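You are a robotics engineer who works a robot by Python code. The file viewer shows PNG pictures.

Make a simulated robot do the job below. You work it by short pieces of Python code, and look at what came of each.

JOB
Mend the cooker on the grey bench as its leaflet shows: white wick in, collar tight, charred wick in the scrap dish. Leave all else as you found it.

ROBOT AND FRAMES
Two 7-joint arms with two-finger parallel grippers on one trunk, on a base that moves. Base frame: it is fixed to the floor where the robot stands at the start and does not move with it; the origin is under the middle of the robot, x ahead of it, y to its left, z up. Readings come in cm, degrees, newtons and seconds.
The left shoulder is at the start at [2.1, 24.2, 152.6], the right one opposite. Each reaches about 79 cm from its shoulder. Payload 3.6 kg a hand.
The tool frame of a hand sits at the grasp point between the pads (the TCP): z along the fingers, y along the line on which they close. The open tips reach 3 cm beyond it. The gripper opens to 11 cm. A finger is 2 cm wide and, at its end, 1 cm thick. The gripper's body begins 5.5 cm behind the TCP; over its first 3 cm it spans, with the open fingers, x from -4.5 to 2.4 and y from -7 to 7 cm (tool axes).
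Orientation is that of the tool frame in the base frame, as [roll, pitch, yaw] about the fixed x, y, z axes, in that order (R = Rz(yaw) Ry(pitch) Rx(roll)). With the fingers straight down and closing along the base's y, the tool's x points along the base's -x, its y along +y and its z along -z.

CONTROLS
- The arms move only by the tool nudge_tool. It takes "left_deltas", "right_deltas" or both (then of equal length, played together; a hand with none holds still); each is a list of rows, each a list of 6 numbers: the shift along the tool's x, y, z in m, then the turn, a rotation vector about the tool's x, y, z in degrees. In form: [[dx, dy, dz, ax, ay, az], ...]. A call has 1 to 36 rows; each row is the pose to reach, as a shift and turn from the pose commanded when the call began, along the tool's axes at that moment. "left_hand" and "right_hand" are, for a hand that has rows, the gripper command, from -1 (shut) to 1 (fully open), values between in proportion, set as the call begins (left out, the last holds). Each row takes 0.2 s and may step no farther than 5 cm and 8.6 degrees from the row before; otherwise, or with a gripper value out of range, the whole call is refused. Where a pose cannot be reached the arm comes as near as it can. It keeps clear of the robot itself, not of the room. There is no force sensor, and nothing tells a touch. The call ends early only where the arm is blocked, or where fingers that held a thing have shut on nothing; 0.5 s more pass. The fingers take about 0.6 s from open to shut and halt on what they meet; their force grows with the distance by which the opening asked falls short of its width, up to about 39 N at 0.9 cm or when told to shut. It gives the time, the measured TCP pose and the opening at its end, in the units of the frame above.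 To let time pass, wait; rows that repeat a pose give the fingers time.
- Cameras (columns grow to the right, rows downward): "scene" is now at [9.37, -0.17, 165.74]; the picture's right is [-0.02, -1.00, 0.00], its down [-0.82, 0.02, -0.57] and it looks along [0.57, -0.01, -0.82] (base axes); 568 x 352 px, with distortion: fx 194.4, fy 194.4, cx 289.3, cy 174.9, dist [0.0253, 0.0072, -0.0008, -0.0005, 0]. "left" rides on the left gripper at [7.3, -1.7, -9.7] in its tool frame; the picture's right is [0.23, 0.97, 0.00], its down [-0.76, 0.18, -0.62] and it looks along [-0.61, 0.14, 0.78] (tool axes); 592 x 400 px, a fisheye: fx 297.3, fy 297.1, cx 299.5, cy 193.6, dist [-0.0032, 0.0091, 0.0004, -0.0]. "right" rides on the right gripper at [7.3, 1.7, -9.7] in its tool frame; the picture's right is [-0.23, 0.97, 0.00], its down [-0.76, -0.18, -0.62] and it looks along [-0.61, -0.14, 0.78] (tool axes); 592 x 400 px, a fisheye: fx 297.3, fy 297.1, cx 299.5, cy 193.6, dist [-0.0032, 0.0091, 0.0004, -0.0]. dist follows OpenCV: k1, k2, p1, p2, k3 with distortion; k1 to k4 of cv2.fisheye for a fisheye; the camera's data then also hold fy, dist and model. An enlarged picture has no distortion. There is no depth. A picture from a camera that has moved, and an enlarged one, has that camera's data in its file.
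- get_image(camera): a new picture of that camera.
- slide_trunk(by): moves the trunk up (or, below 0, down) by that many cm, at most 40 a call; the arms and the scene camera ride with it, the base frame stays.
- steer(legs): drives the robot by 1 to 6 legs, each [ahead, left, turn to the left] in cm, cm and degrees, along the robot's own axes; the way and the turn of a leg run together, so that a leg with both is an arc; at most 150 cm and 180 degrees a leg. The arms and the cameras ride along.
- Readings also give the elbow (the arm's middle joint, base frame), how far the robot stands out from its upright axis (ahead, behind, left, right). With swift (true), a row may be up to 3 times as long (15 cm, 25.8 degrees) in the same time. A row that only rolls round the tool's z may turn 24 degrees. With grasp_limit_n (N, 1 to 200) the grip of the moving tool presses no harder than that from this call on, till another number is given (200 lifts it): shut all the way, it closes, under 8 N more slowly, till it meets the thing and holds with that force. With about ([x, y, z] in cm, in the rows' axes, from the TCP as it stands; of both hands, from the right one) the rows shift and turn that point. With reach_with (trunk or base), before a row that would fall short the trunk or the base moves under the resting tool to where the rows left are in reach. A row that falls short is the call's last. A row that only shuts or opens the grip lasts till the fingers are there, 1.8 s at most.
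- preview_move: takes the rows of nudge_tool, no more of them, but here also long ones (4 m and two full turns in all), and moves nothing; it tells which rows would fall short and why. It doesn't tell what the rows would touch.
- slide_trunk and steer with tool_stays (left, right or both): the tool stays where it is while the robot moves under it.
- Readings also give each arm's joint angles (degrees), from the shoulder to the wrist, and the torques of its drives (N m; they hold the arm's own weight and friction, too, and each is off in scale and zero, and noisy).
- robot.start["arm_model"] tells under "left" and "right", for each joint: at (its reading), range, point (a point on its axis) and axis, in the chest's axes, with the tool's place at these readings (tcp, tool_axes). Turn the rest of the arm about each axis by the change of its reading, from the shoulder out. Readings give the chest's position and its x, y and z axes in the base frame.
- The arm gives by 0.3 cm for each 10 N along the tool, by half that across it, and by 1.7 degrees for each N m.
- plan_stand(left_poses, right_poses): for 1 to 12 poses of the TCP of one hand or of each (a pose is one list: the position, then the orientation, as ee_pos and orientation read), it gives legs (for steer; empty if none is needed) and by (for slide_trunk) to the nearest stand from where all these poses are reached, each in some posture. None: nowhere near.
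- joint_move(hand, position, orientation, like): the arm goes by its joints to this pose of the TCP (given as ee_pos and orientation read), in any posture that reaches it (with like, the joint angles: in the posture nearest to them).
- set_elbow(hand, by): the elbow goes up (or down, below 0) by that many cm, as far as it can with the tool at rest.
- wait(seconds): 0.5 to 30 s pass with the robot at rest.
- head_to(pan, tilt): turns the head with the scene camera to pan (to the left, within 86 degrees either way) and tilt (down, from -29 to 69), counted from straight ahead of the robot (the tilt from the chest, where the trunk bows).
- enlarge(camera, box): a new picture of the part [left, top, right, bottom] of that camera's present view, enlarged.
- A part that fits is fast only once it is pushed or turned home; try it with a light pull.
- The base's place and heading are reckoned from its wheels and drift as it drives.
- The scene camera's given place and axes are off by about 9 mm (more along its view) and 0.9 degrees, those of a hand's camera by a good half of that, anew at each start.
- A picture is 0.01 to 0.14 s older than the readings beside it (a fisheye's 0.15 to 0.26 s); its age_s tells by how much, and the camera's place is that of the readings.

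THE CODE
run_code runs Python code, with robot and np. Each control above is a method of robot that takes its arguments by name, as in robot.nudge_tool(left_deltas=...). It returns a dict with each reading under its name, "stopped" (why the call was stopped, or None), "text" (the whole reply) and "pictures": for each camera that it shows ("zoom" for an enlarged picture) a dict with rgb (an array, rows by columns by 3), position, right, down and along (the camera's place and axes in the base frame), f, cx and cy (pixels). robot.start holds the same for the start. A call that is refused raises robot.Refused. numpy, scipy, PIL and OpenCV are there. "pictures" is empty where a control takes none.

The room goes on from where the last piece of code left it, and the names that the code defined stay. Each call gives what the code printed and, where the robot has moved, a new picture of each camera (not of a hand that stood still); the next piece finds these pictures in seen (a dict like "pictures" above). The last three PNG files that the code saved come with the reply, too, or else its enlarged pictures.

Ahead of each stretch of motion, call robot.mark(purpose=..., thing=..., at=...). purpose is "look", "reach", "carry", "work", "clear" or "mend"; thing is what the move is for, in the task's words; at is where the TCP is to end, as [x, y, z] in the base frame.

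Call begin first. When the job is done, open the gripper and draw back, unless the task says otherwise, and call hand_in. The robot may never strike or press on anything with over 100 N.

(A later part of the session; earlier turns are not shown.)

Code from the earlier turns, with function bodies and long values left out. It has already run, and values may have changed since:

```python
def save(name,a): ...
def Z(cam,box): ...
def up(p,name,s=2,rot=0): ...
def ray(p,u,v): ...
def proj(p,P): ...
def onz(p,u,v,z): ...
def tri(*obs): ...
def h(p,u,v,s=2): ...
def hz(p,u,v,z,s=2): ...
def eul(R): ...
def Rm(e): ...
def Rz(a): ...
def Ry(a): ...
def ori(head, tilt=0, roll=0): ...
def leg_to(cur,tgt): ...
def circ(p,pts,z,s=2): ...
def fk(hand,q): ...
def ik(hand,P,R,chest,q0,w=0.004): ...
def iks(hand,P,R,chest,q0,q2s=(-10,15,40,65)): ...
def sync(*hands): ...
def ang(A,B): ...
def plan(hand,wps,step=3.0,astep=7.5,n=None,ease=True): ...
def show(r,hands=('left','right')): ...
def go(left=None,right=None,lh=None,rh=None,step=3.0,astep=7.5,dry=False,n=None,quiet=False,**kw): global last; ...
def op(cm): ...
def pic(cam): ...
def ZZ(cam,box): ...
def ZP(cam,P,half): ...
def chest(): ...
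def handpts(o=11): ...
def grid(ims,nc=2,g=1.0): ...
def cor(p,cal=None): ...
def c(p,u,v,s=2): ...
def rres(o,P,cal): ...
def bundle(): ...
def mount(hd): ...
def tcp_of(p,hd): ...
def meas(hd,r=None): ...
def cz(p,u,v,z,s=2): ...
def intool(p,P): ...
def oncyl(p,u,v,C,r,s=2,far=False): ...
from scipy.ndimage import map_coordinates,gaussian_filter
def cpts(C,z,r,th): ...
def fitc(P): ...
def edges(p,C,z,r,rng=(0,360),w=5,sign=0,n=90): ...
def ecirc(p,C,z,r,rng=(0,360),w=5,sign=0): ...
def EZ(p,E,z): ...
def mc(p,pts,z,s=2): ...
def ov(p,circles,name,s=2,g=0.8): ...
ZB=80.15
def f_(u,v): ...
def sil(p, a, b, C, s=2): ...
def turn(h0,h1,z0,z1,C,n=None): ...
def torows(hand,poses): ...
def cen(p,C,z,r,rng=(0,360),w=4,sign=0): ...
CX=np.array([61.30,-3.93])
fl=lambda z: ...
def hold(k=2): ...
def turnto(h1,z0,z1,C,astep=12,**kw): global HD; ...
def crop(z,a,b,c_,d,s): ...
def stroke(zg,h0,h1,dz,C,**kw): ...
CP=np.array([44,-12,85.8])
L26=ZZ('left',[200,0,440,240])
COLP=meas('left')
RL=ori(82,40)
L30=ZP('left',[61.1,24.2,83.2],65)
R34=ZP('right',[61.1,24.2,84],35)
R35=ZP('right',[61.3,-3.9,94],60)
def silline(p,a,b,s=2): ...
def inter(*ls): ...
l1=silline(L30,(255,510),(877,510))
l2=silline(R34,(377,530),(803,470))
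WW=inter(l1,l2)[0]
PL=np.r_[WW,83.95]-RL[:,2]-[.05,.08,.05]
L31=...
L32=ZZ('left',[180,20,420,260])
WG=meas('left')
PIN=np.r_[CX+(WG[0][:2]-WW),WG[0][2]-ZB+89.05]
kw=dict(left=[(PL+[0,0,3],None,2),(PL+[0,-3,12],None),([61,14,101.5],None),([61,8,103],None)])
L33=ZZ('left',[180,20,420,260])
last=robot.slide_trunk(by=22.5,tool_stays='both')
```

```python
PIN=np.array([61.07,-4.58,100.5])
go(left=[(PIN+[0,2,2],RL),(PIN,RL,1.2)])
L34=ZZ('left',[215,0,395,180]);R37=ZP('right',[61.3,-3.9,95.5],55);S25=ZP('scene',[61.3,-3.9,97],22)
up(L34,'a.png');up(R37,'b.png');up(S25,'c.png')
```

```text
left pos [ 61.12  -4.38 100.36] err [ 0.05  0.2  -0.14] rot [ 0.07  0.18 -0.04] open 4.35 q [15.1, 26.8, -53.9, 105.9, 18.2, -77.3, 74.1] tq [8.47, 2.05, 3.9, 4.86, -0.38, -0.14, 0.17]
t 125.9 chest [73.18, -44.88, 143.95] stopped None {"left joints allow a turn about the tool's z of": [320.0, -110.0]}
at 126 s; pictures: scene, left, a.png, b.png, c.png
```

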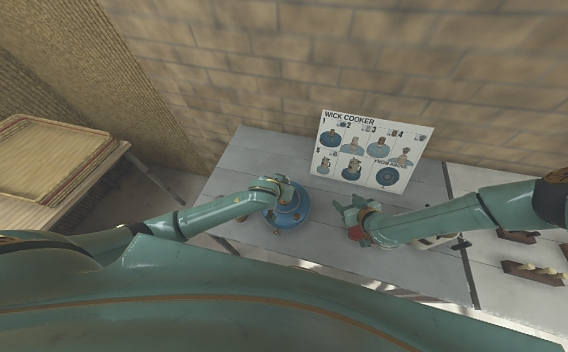

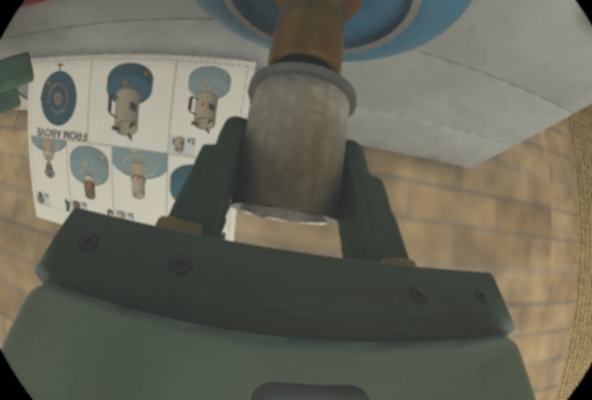

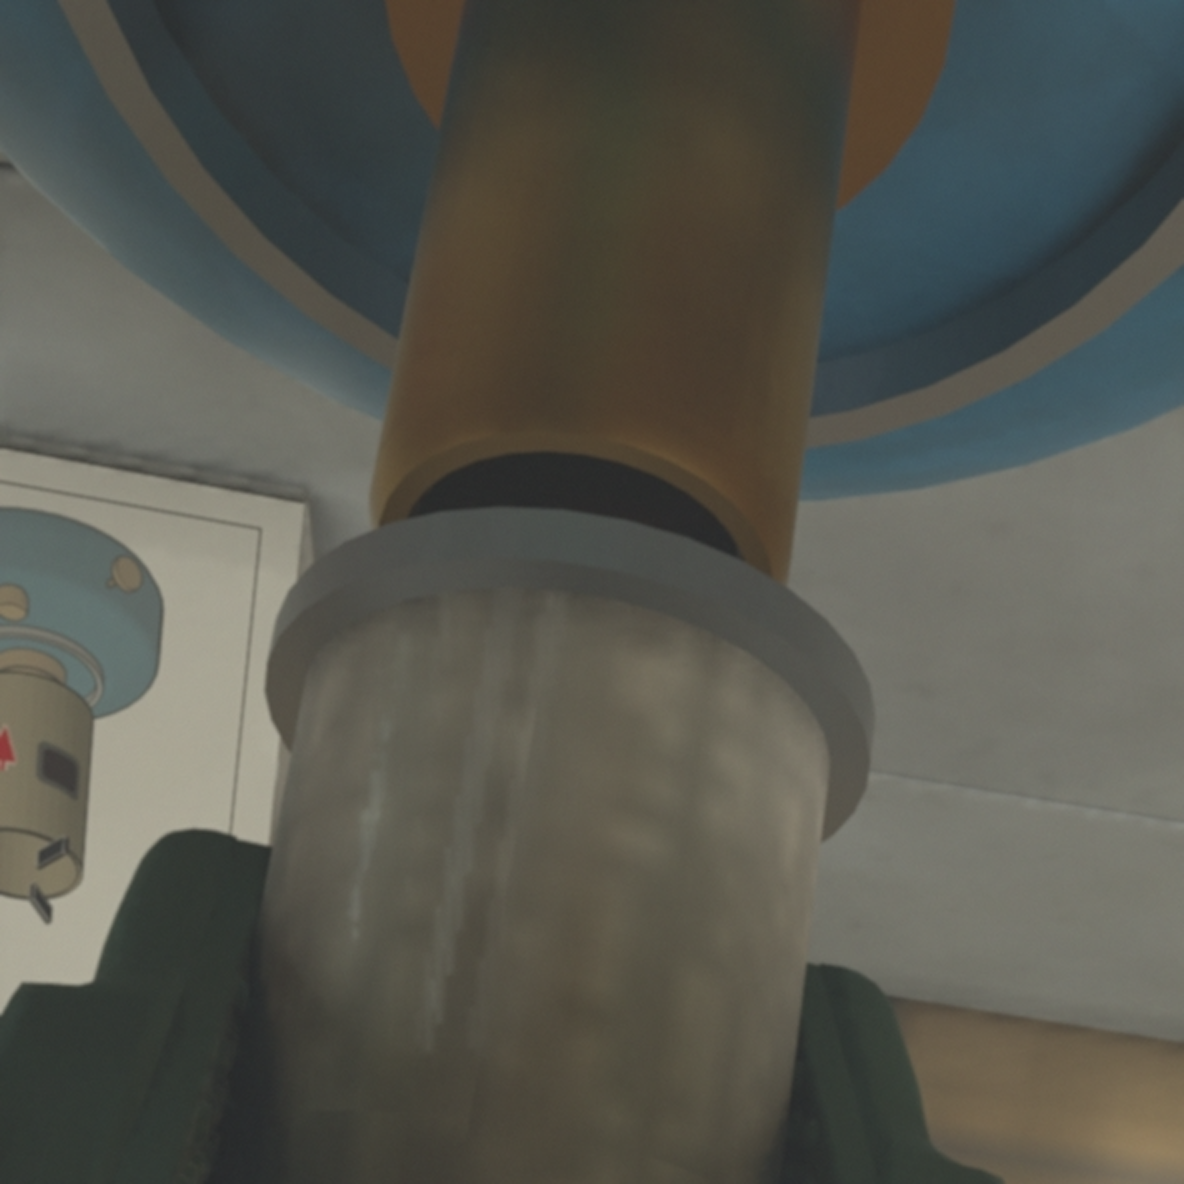

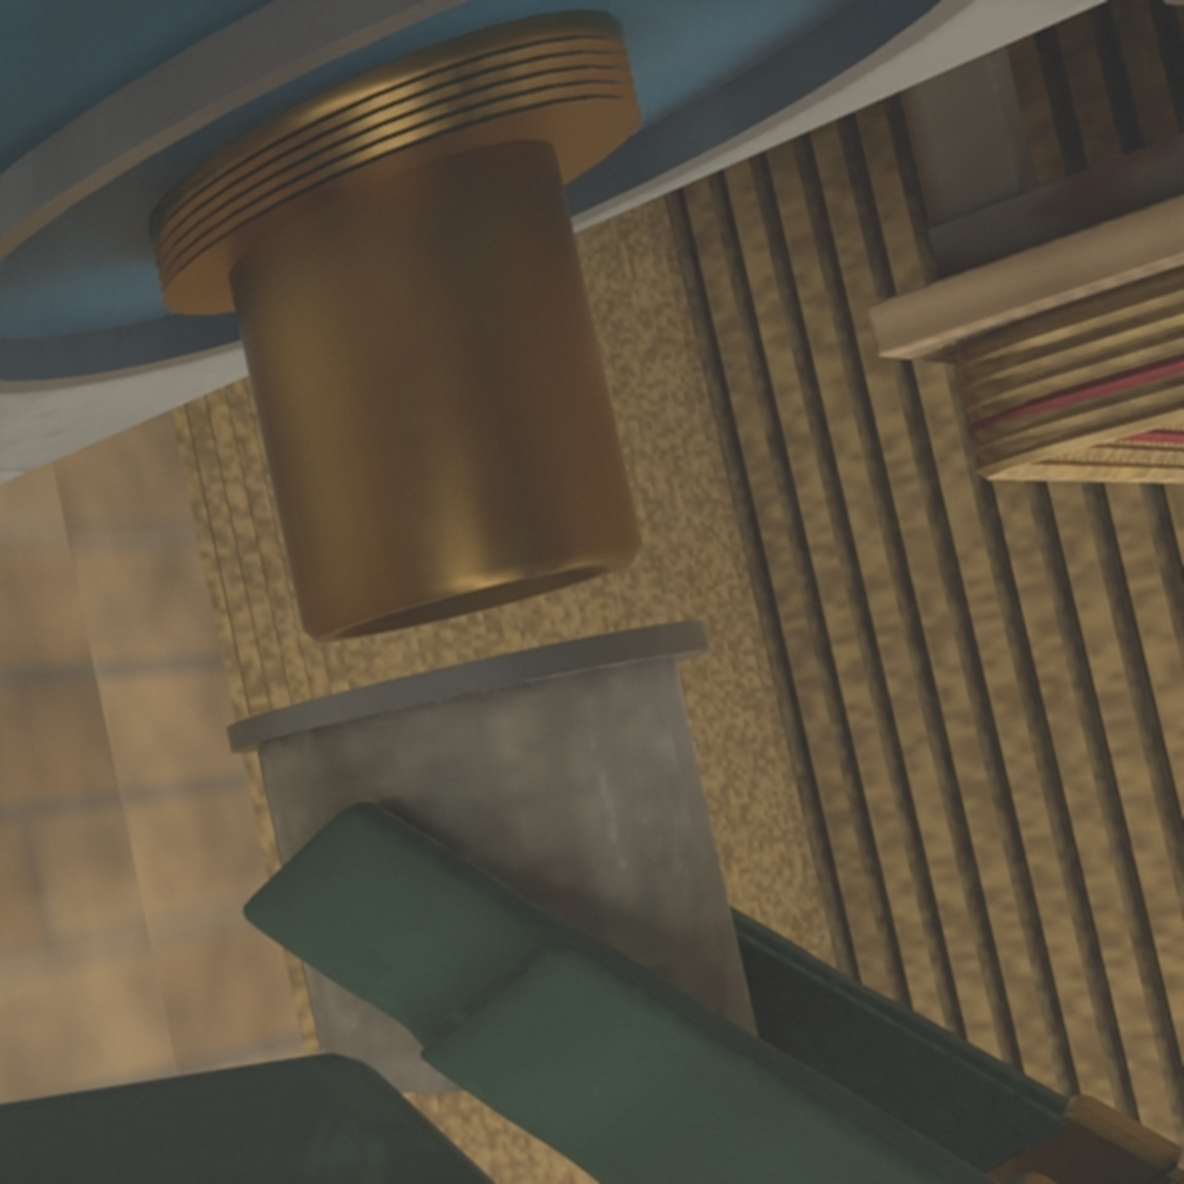

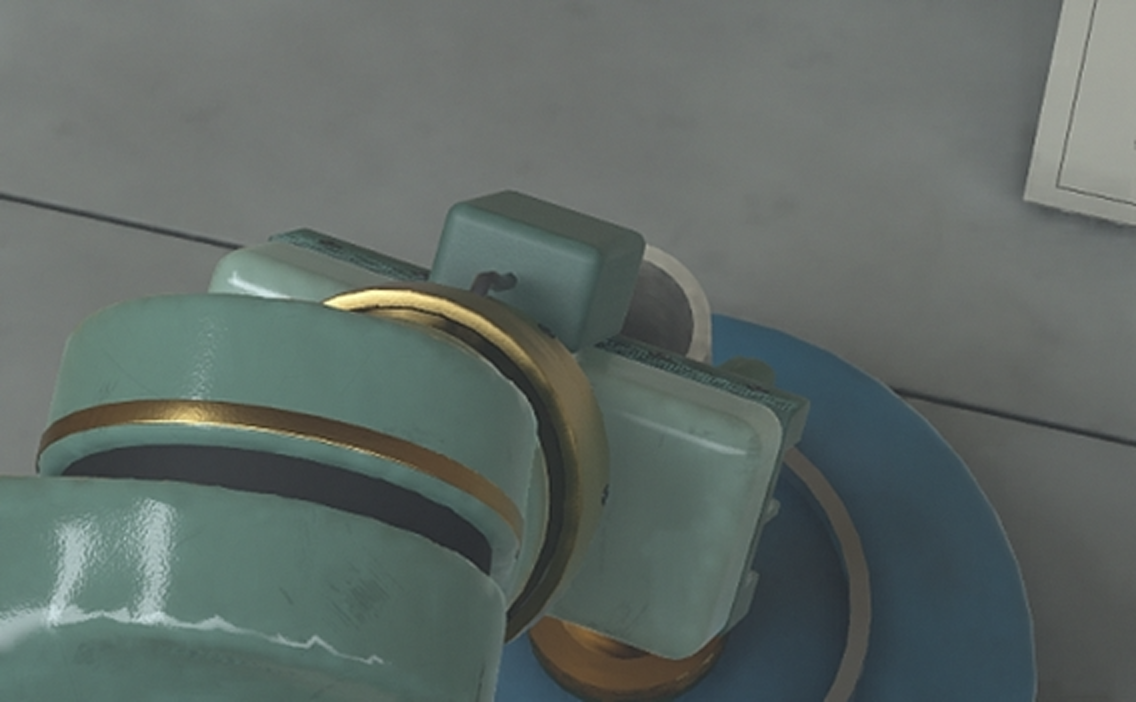

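```python
def snap(p,u,v,s=2,w=3):
    _,x,y=h(p,u,v,s);im=gaussian_filter(p['rgb'].astype(float),(1.2,0.7,0));ss=np.arange(-w,w+.01,.1)
    val=np.stack([map_coordinates(im[...,k],[np.full(len(ss),y),x+ss],order=3) for k in range(3)],1);m=np.linalg.norm(np.gradient(val,axis=0),axis=1)
    return ((x+ss[m.argmax()]+.5)*s-.5,v)
def SL(p,a,b): return silline(p,snap(p,*a),snap(p,*b))
T=inter(SL(L34,(380,445),(799,512)),SL(R37,(292,575),(626,485)));print('tube top',T)
print('tube low',inter(SL(L34,(430,185),(829,260)),SL(R37,(243,358),(584,280))))
W=inter(SL(L34,(280,805),(818,885)),SL(R37,(266,780),(688,715)));print('wick low',W)
print('flange',inter(SL(L34,(267,670),(872,745)),SL(R37,(230,738),(706,637))))
print('wick high',inter(SL(L34,(280,805),(818,885)),SL(R37,(312,1020),(748,1000))))
print(T[0]-W[0])
```

```text
tube top (array([61.37, -3.86]), array([1.82, 1.78]))
tube low (array([61.38, -3.85]), array([1.82, 1.79]))
wick low (array([61.26, -3.41]), array([2.3 , 2.26]))
flange (array([61.23, -3.39]), array([2.62, 2.56]))
wick high (array([61.26, -3.42]), array([2.3 , 2.25]))
[ 0.11 -0.45]
at 126 s; pictures: none, as the robot has not moved
```

```python
PIN=PIN+[0.11,-0.45,-0.45]
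go(left=[(PIN,RL,.35)])
L35=ZZ('left',[215,0,395,180]);R38=ZP('right',[61.3,-3.9,95.5],55)
up(L35,'a.png');up(R38,'b.png')
```

```text
left pos [61.14 -4.93 99.67] err [-0.04  0.1  -0.38] rot [ 0.    0.07 -0.05] open 4.35 q [14.3, 26.7, -54.3, 105.7, 16.9, -76.6, 74.5] tq [8.57, 0.87, 3.97, 4.78, -0.43, -0.08, 0.18]
t 126.7 chest [73.17, -44.87, 143.95] stopped None {"left joints allow a turn about the tool's z of": [320.0, -110.0]}
at 127 s; pictures: scene, left, a.png, b.png
```

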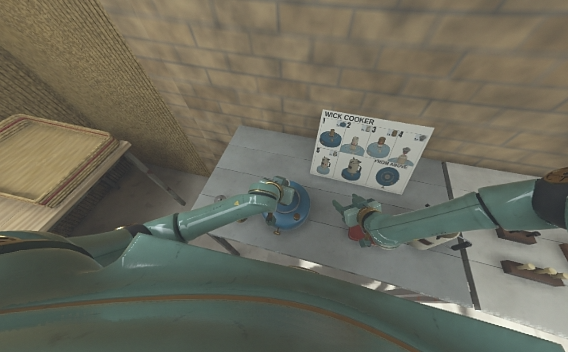

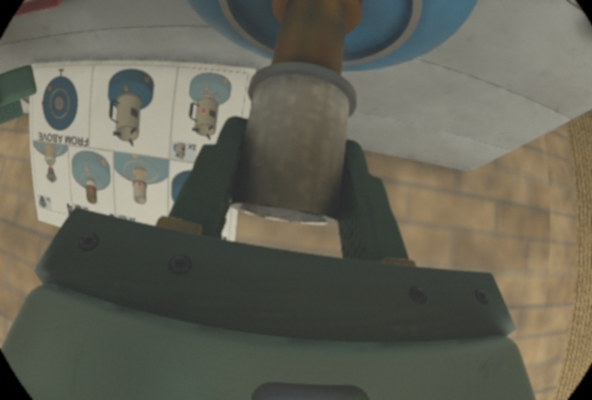

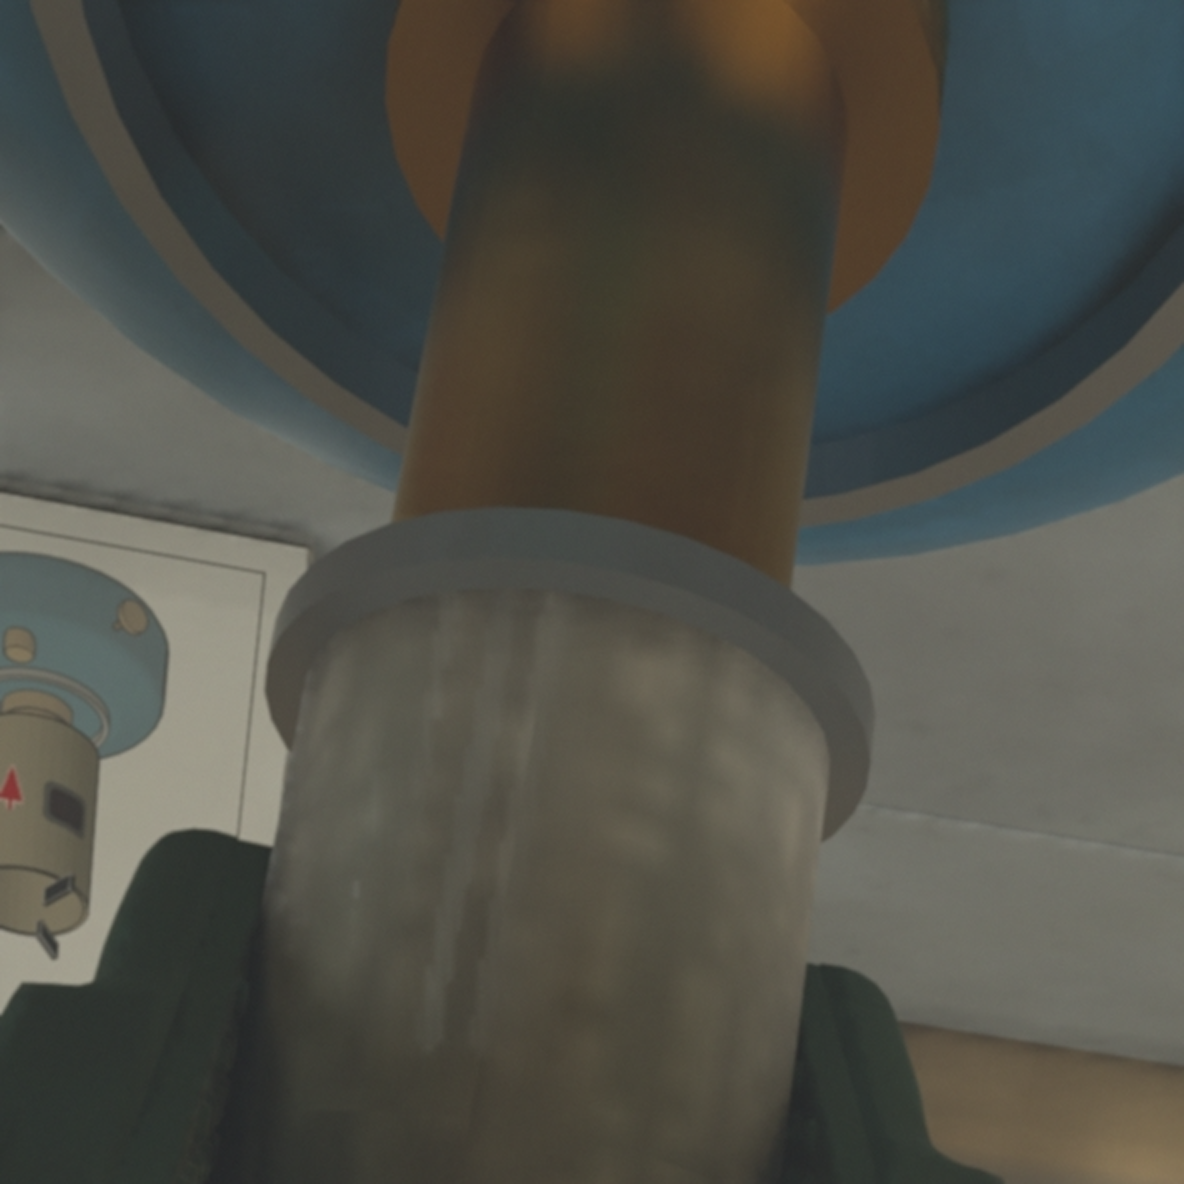

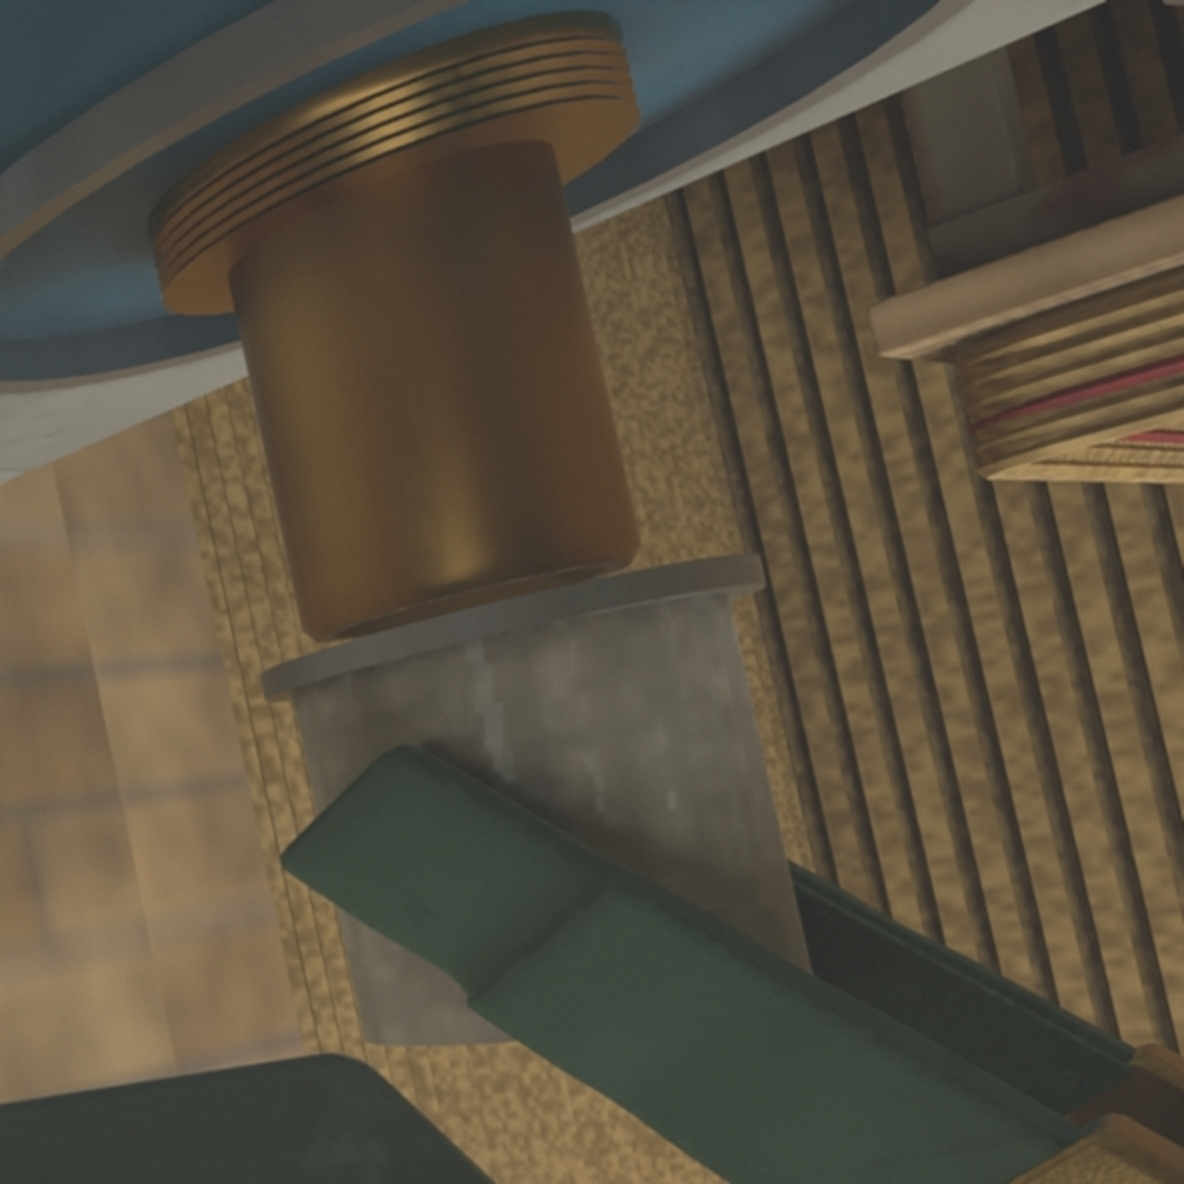

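```python
T=inter(SL(L35,(398,485),(795,548)),SL(R38,(292,575),(626,485)));print('tube top',T)
W=inter(SL(L35,(280,805),(818,885)),SL(R38,(300,730),(741,650)));print('wick low',W)
F=inter(SL(L35,(267,670),(872,745)),SL(R38,(264,686),(762,570)));print(F)
print(T[0]-W[0],T[0]-F[0])
```

```text
tube top (array([61.29, -3.82]), array([1.81, 1.78]))
wick low (array([61.26, -4.  ]), array([2.27, 2.28]))
(array([61.25, -4.02]), array([2.6 , 2.58]))
[0.03 0.18] [0.04 0.2 ]
at 127 s; pictures: none, as the robot has not moved
```

```python
robot.mark(purpose='work',thing='white wick',at=[61.2,-4.8,93.6])
PIN=PIN+[0.04,0.16,0]
go(left=[(PIN,RL,.1),(PIN+[0,0,-.9],RL,.3)]);PIN=PIN+[0,0,-.9]
L36=ZZ('left',[215,0,395,180]);R39=ZP('right',[61.3,-3.9,95.5],55)
up(L36,'a.png');up(R39,'b.png')
```

```text
left pos [61.31 -4.77 99.07] err [ 0.09  0.1  -0.08] rot [0.2  0.2  0.01] open 4.35 q [14.4, 26.2, -54.6, 103.9, 15.7, -74.9, 74.3] tq [7.39, 1.09, 2.95, 4.71, 0.07, 0.05, 0.18]
t 128.1 chest [73.16, -44.85, 143.95] stopped None {"left joints allow a turn about the tool's z of": [320.0, -110.0]}
at 128 s; pictures: scene, left, a.png, b.png
```

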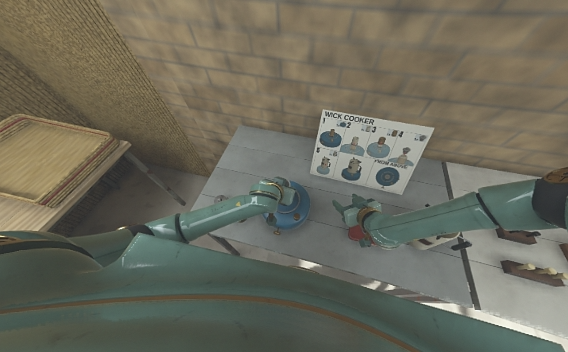

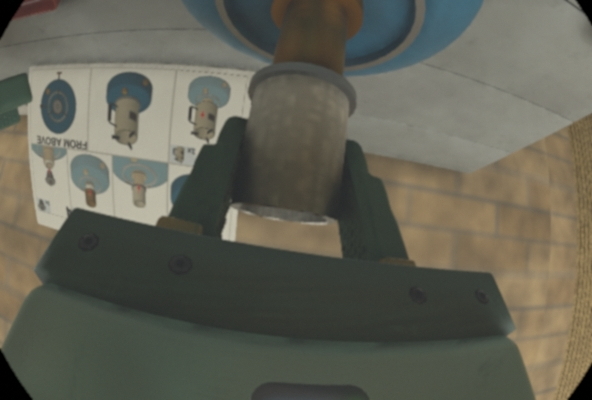

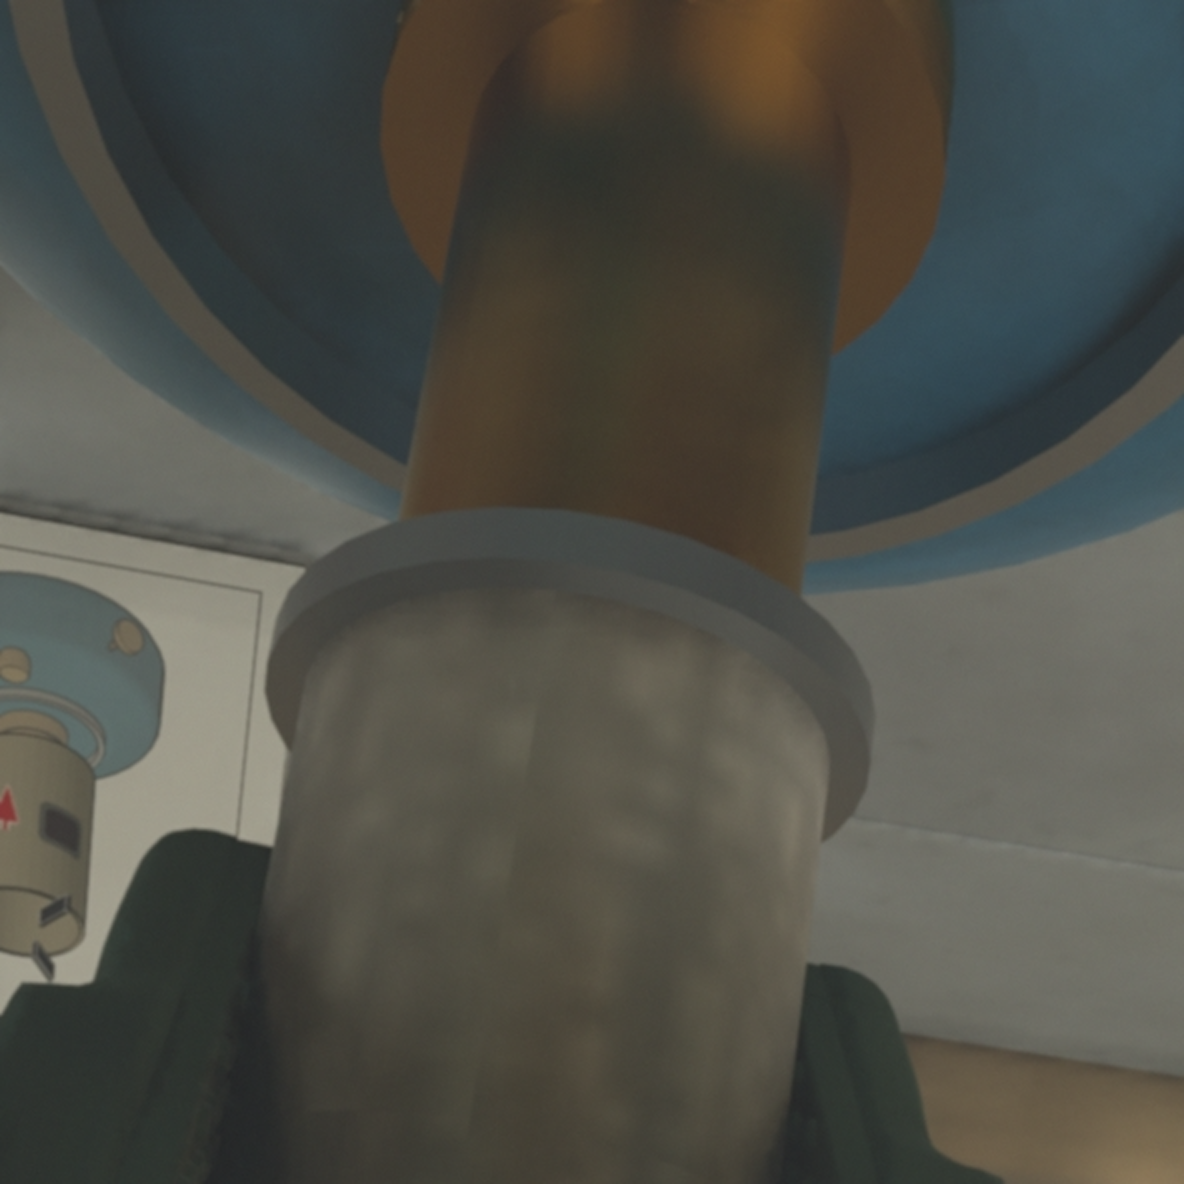

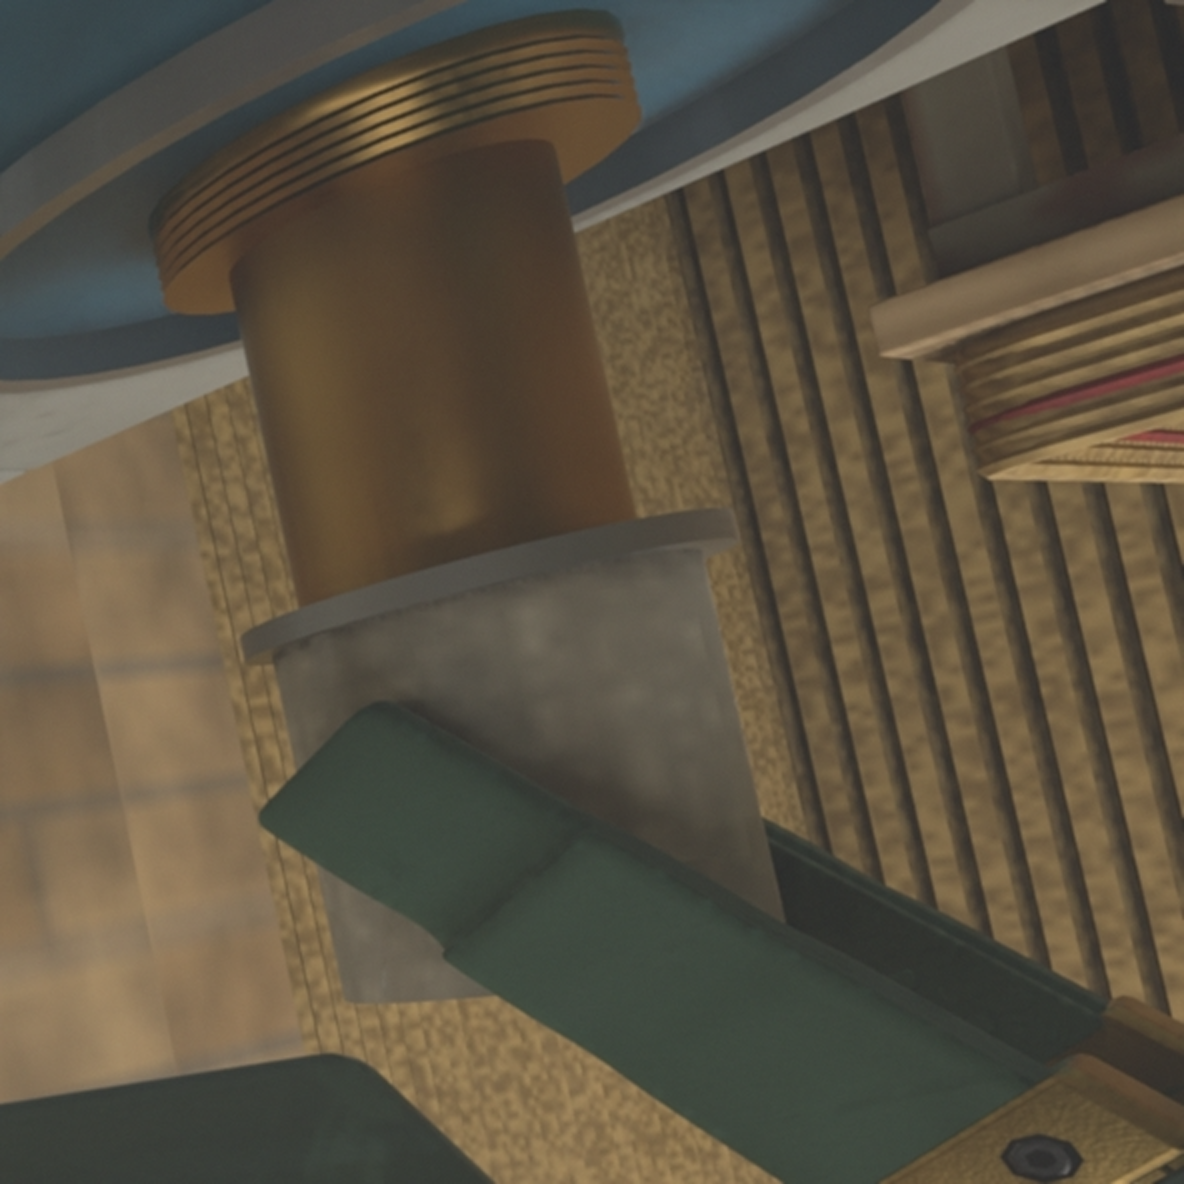

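```python
print(oncyl(R39,480,555,np.array([61.35,-3.86]),2.57),oncyl(R39,400,152,np.array([61.35,-3.86]),2.6))
PIN=np.r_[PIN[:2]+[-.03,0],93.45]
go(left=[(PIN+[0,0,.6],RL,.8),(PIN,RL,.3)])
L37=ZZ('left',[215,0,395,180]);R40=ZP('right',[61.3,-3.9,93],55)
up(L37,'a.png',2,2);up(R40,'b.png',2,2)
```

```text
[63.65 -5.   94.73] [63.66 -5.06 89.28]
left pos [61.18 -4.66 93.77] err [-0.01  0.21  0.32] rot [0.14 0.12 0.09] open 4.36 q [14.6, 24.2, -57.8, 92.5, 8.2, -63.7, 75.4] tq [1.94, 1.47, 0.05, -0.98, 1.43, 0.0, 0.03]
t 130.3 chest [73.06, -44.8, 144.05] stopped None {"left joints allow a turn about the tool's z of": [320.0, -110.0]}
at 130 s; pictures: scene, left, a.png, b.png
```

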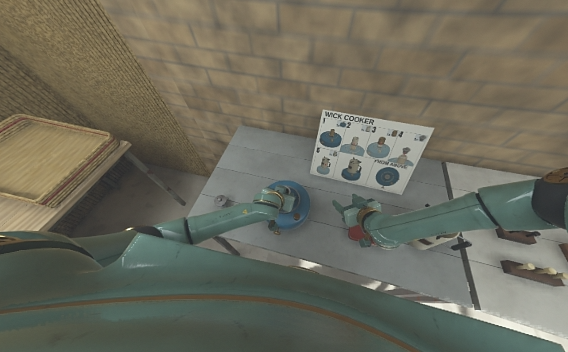

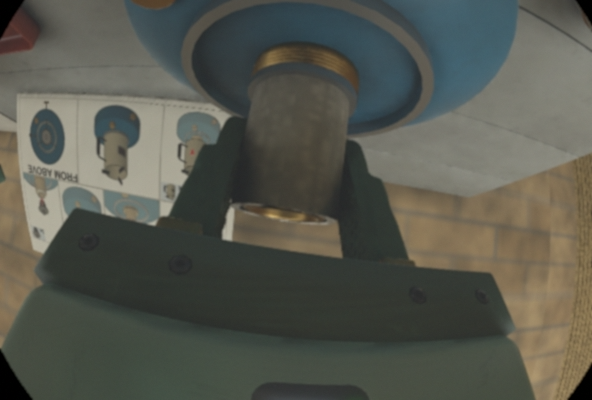

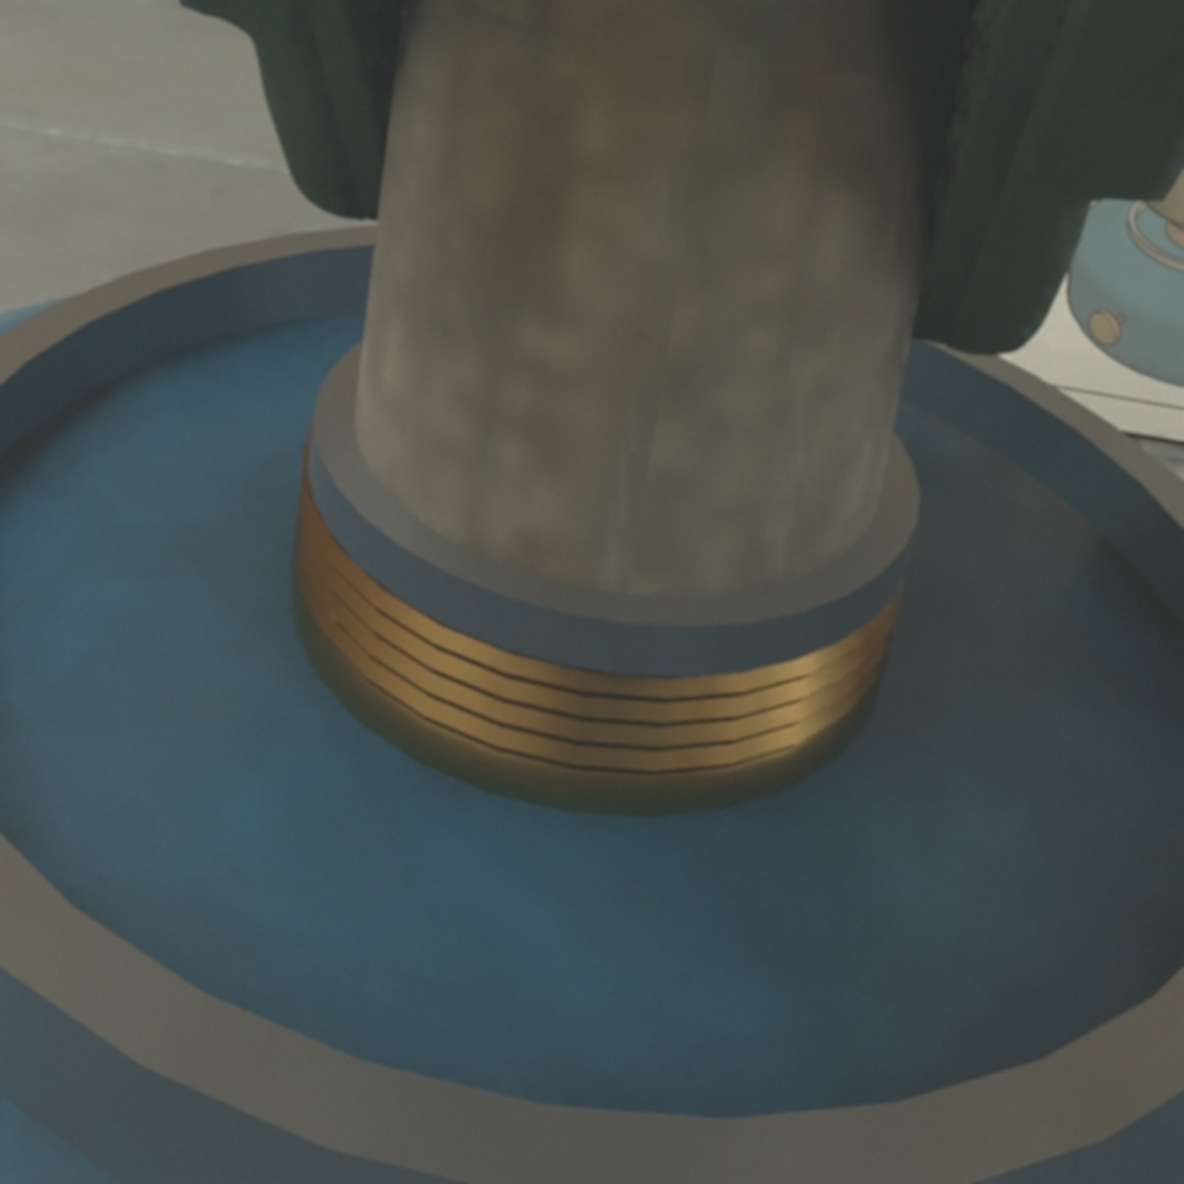

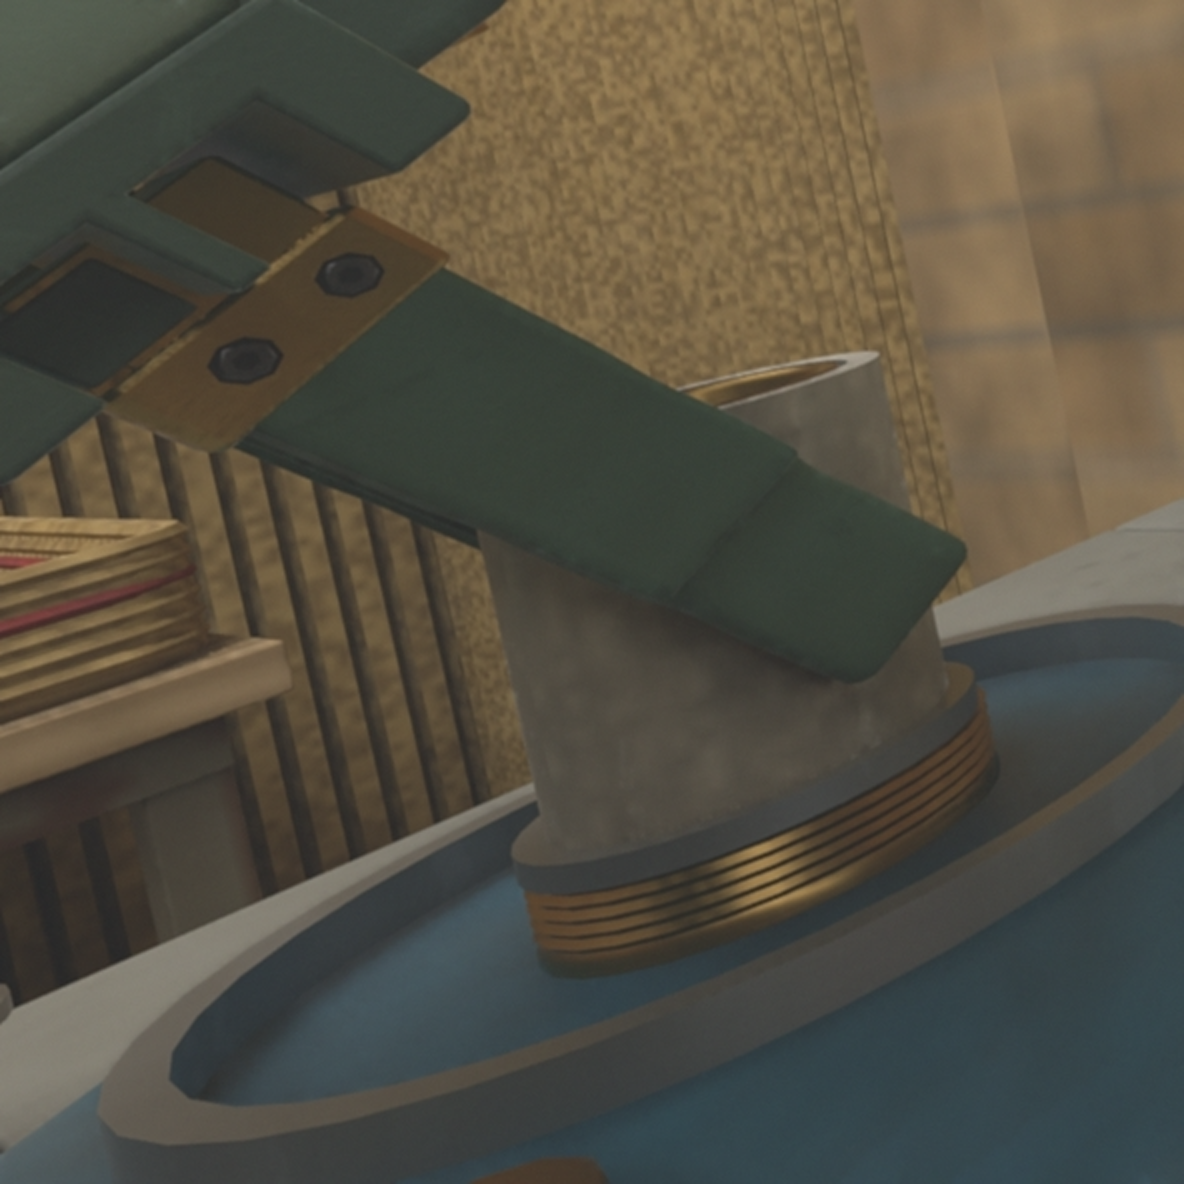

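```python
robot.mark(purpose='clear',thing='white wick',at=[60,-6,100])
go(left=[(PIN+[0,0,.3],None)],lh=op(7.5),n=1,quiet=True)
robot.mark(purpose='reach',thing='collar',at=list(CP))
kw=dict(left=[(PIN+[-.3,-1.5,6.5],ori(84,38),2.5),([53,-8,102],ori(120,20)),([45,-11.5,96],ori(164,2)),(CP+[0,0,6],ori(168),2)]);go(**kw,dry=True);go(**kw)
L38=ZZ('left',[200,0,440,240]);R41=ZP('right',[61.3,-3.9,93],55)
up(L38,'a.png');up(R41,'b.png',2,2)
```

```text
18 every row is in reach
left pos [ 44.07 -12.18  91.64] err [ 0.07 -0.18 -0.16] rot [-0.03  0.02 -0.18] open 7.48 q [-0.2, 11.5, -4.1, 92.0, 46.8, -109.7, 116.7] tq [7.02, 3.89, 2.23, 4.73, 0.19, -0.28, 0.22]
t 135.2 chest [73.01, -44.75, 144.03] stopped None {"left joints allow a turn about the tool's z of": [320.0, -60.0]}
at 135 s; pictures: scene, left, a.png, b.png
```

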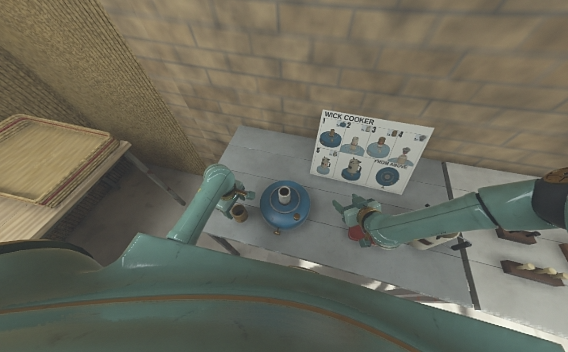

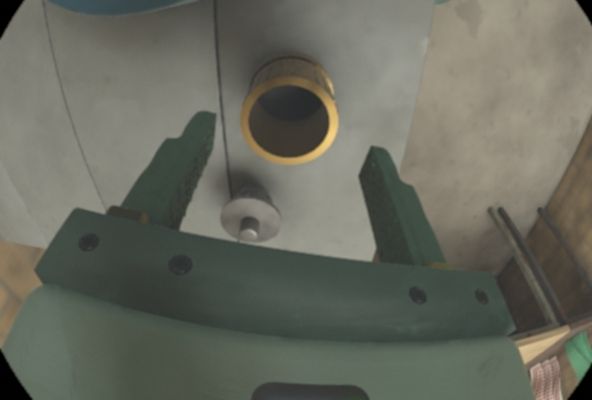

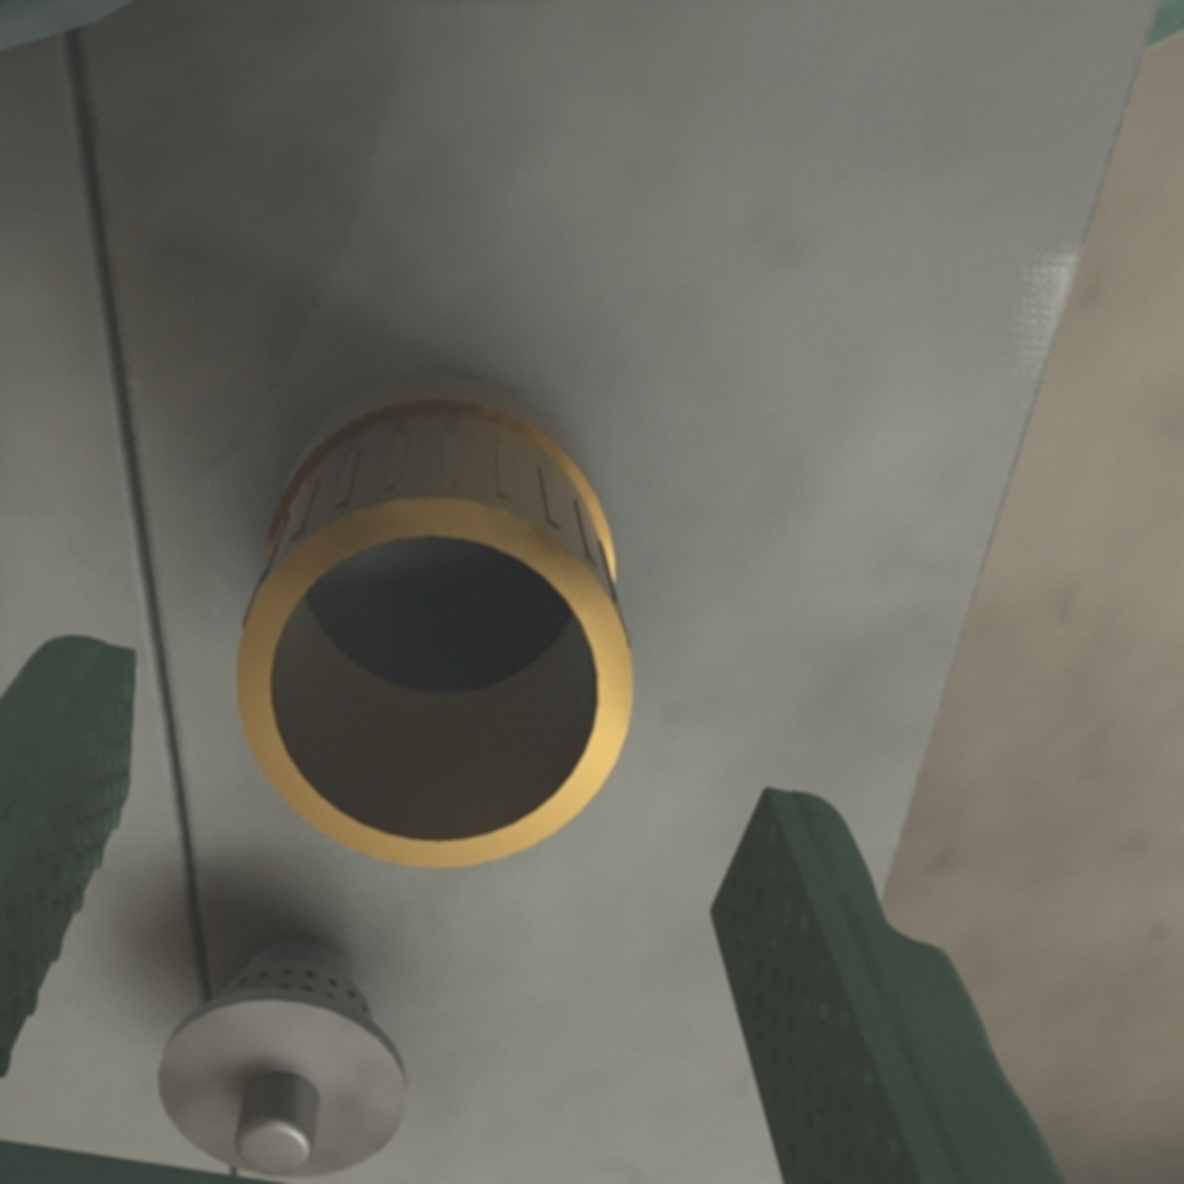

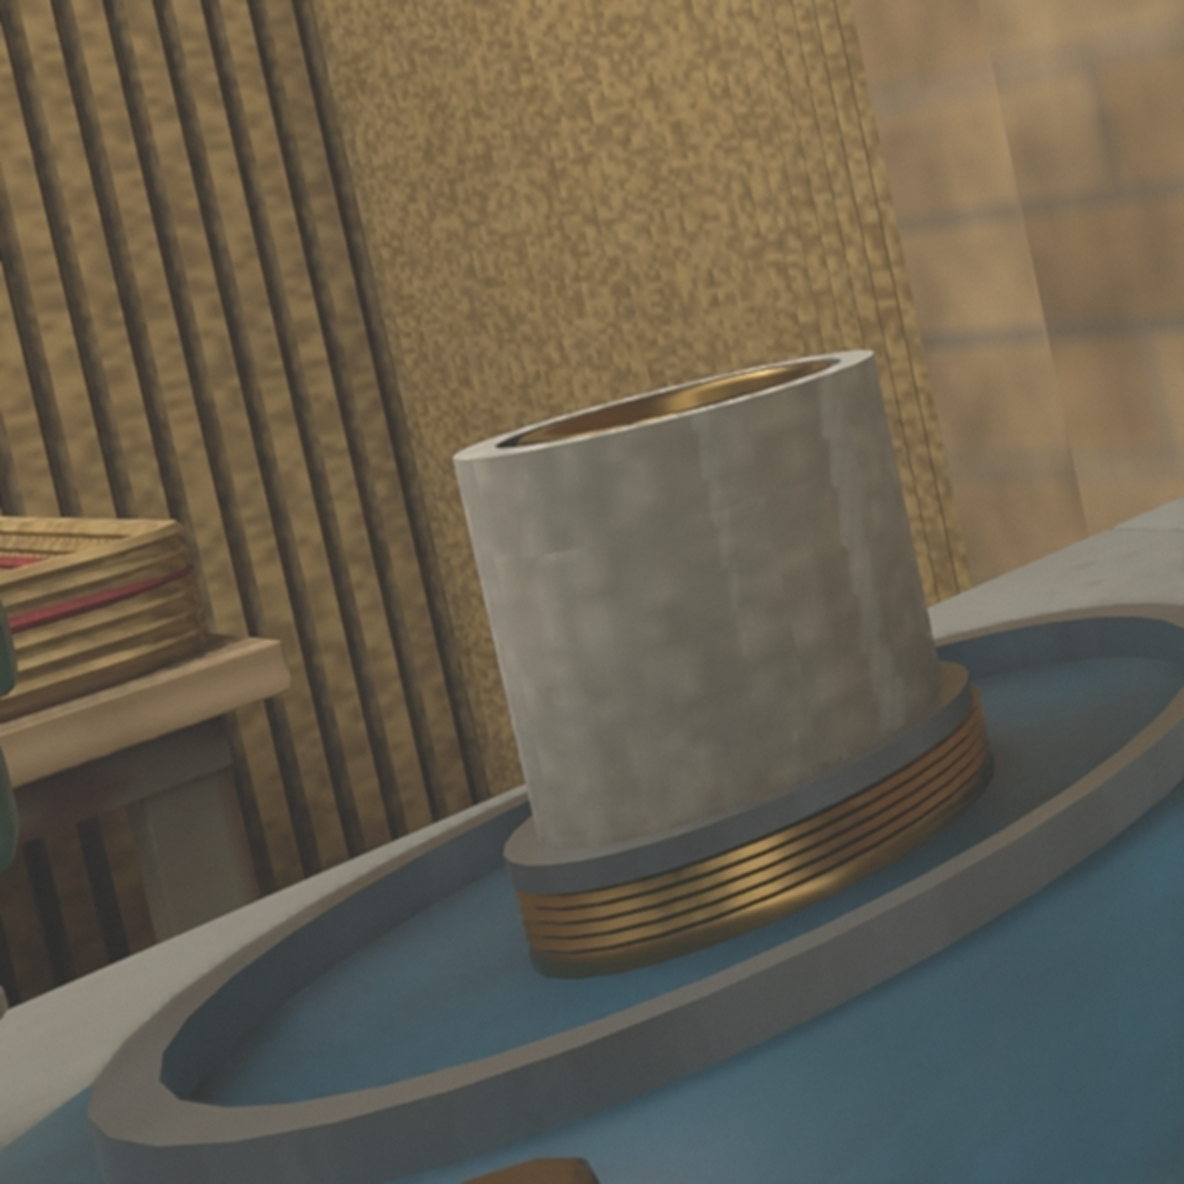

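```python
f=mc(L38,[(271,685),(320,577),(435,535),(550,580),(598,690),(550,797),(438,840),(320,795)],86.05);f=ecirc(L38,f[:2],86.05,f[2],sign=1)[0];print(f,COLP[0])
PG=np.r_[(f[:2]+COLP[0][:2])/2+[-.03,.12],85.9]
go(left=[(PG,ori(168),2)])
L39=ZZ('left',[200,0,440,240])
go(left=[(PG,None)],lh=-1,n=1)
L40=ZZ('left',[200,0,440,240])
robot.mark(purpose='carry',thing='collar',at=[61.3,-3.95,94.2])
PC=np.array([61.28,-3.92,101.5])
kw=dict(left=[(PG+[0,0,4],None,2),(PG+[1,0,11],None),([52,-8.5,102.8],None),(PC+[-2,-1,1.5],None),(PC,None,1.2)]);go(**kw,dry=True);go(**kw)
L41=ZZ('left',[200,0,440,240]);L42=ZZ('left',[220,20,370,170]);R42=ZP('right',[61.3,-3.9,95.5],55)
up(L42,'a.png');up(R42,'b.png');save('c.png',grid([L26['rgb'],L39['rgb'],L40['rgb'],L41['rgb']],g=.75))
```

```text
[ 43.98 -11.97   2.3    0.  ] [ 44.02 -11.95  85.75]
left pos [ 43.79 -12.    85.77] err [-0.17 -0.16 -0.13] rot [-0.06  0.11 -0.29] open 7.48 q [2.5, 12.4, -7.7, 77.4, 40.6, -93.0, 109.4] tq [7.27, 4.06, 2.16, 4.82, 0.1, -0.13, 0.15]
t 136.4 chest [73.02, -44.73, 144.03] stopped None {"left joints allow a turn about the tool's z of": [310.0, -80.0]}
left pos [ 43.64 -11.99  85.76] err [-0.33 -0.15 -0.14] rot [-0.08  0.12  0.25] open 5.51 q [2.5, 12.3, -7.5, 77.5, 40.5, -93.1, 109.8] tq [8.19, 3.45, 1.99, 3.98, 0.12, -0.08, 0.18]
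t 137.4 chest [73.03, -44.76, 144.03] stopped None {"left joints allow a turn about the tool's z of": [310.0, -80.0]}
14 every row is in reach
left pos [ 61.21  -3.87 101.36] err [-0.07  0.05 -0.14] rot [-0.08 -0.    0.16] open 5.51 q [17.8, -7.9, -14.9, 87.0, 46.5, -133.7, 142.7] tq [11.75, -2.28, -0.01, 5.49, 0.07, -0.19, 0.11]
t 140.7 chest [73.07, -44.72, 144.13] stopped None {"left joints allow a turn about the tool's z of": [340.0, 0.0]}
at 141 s; pictures: scene, left, a.png, b.png, c.png
```

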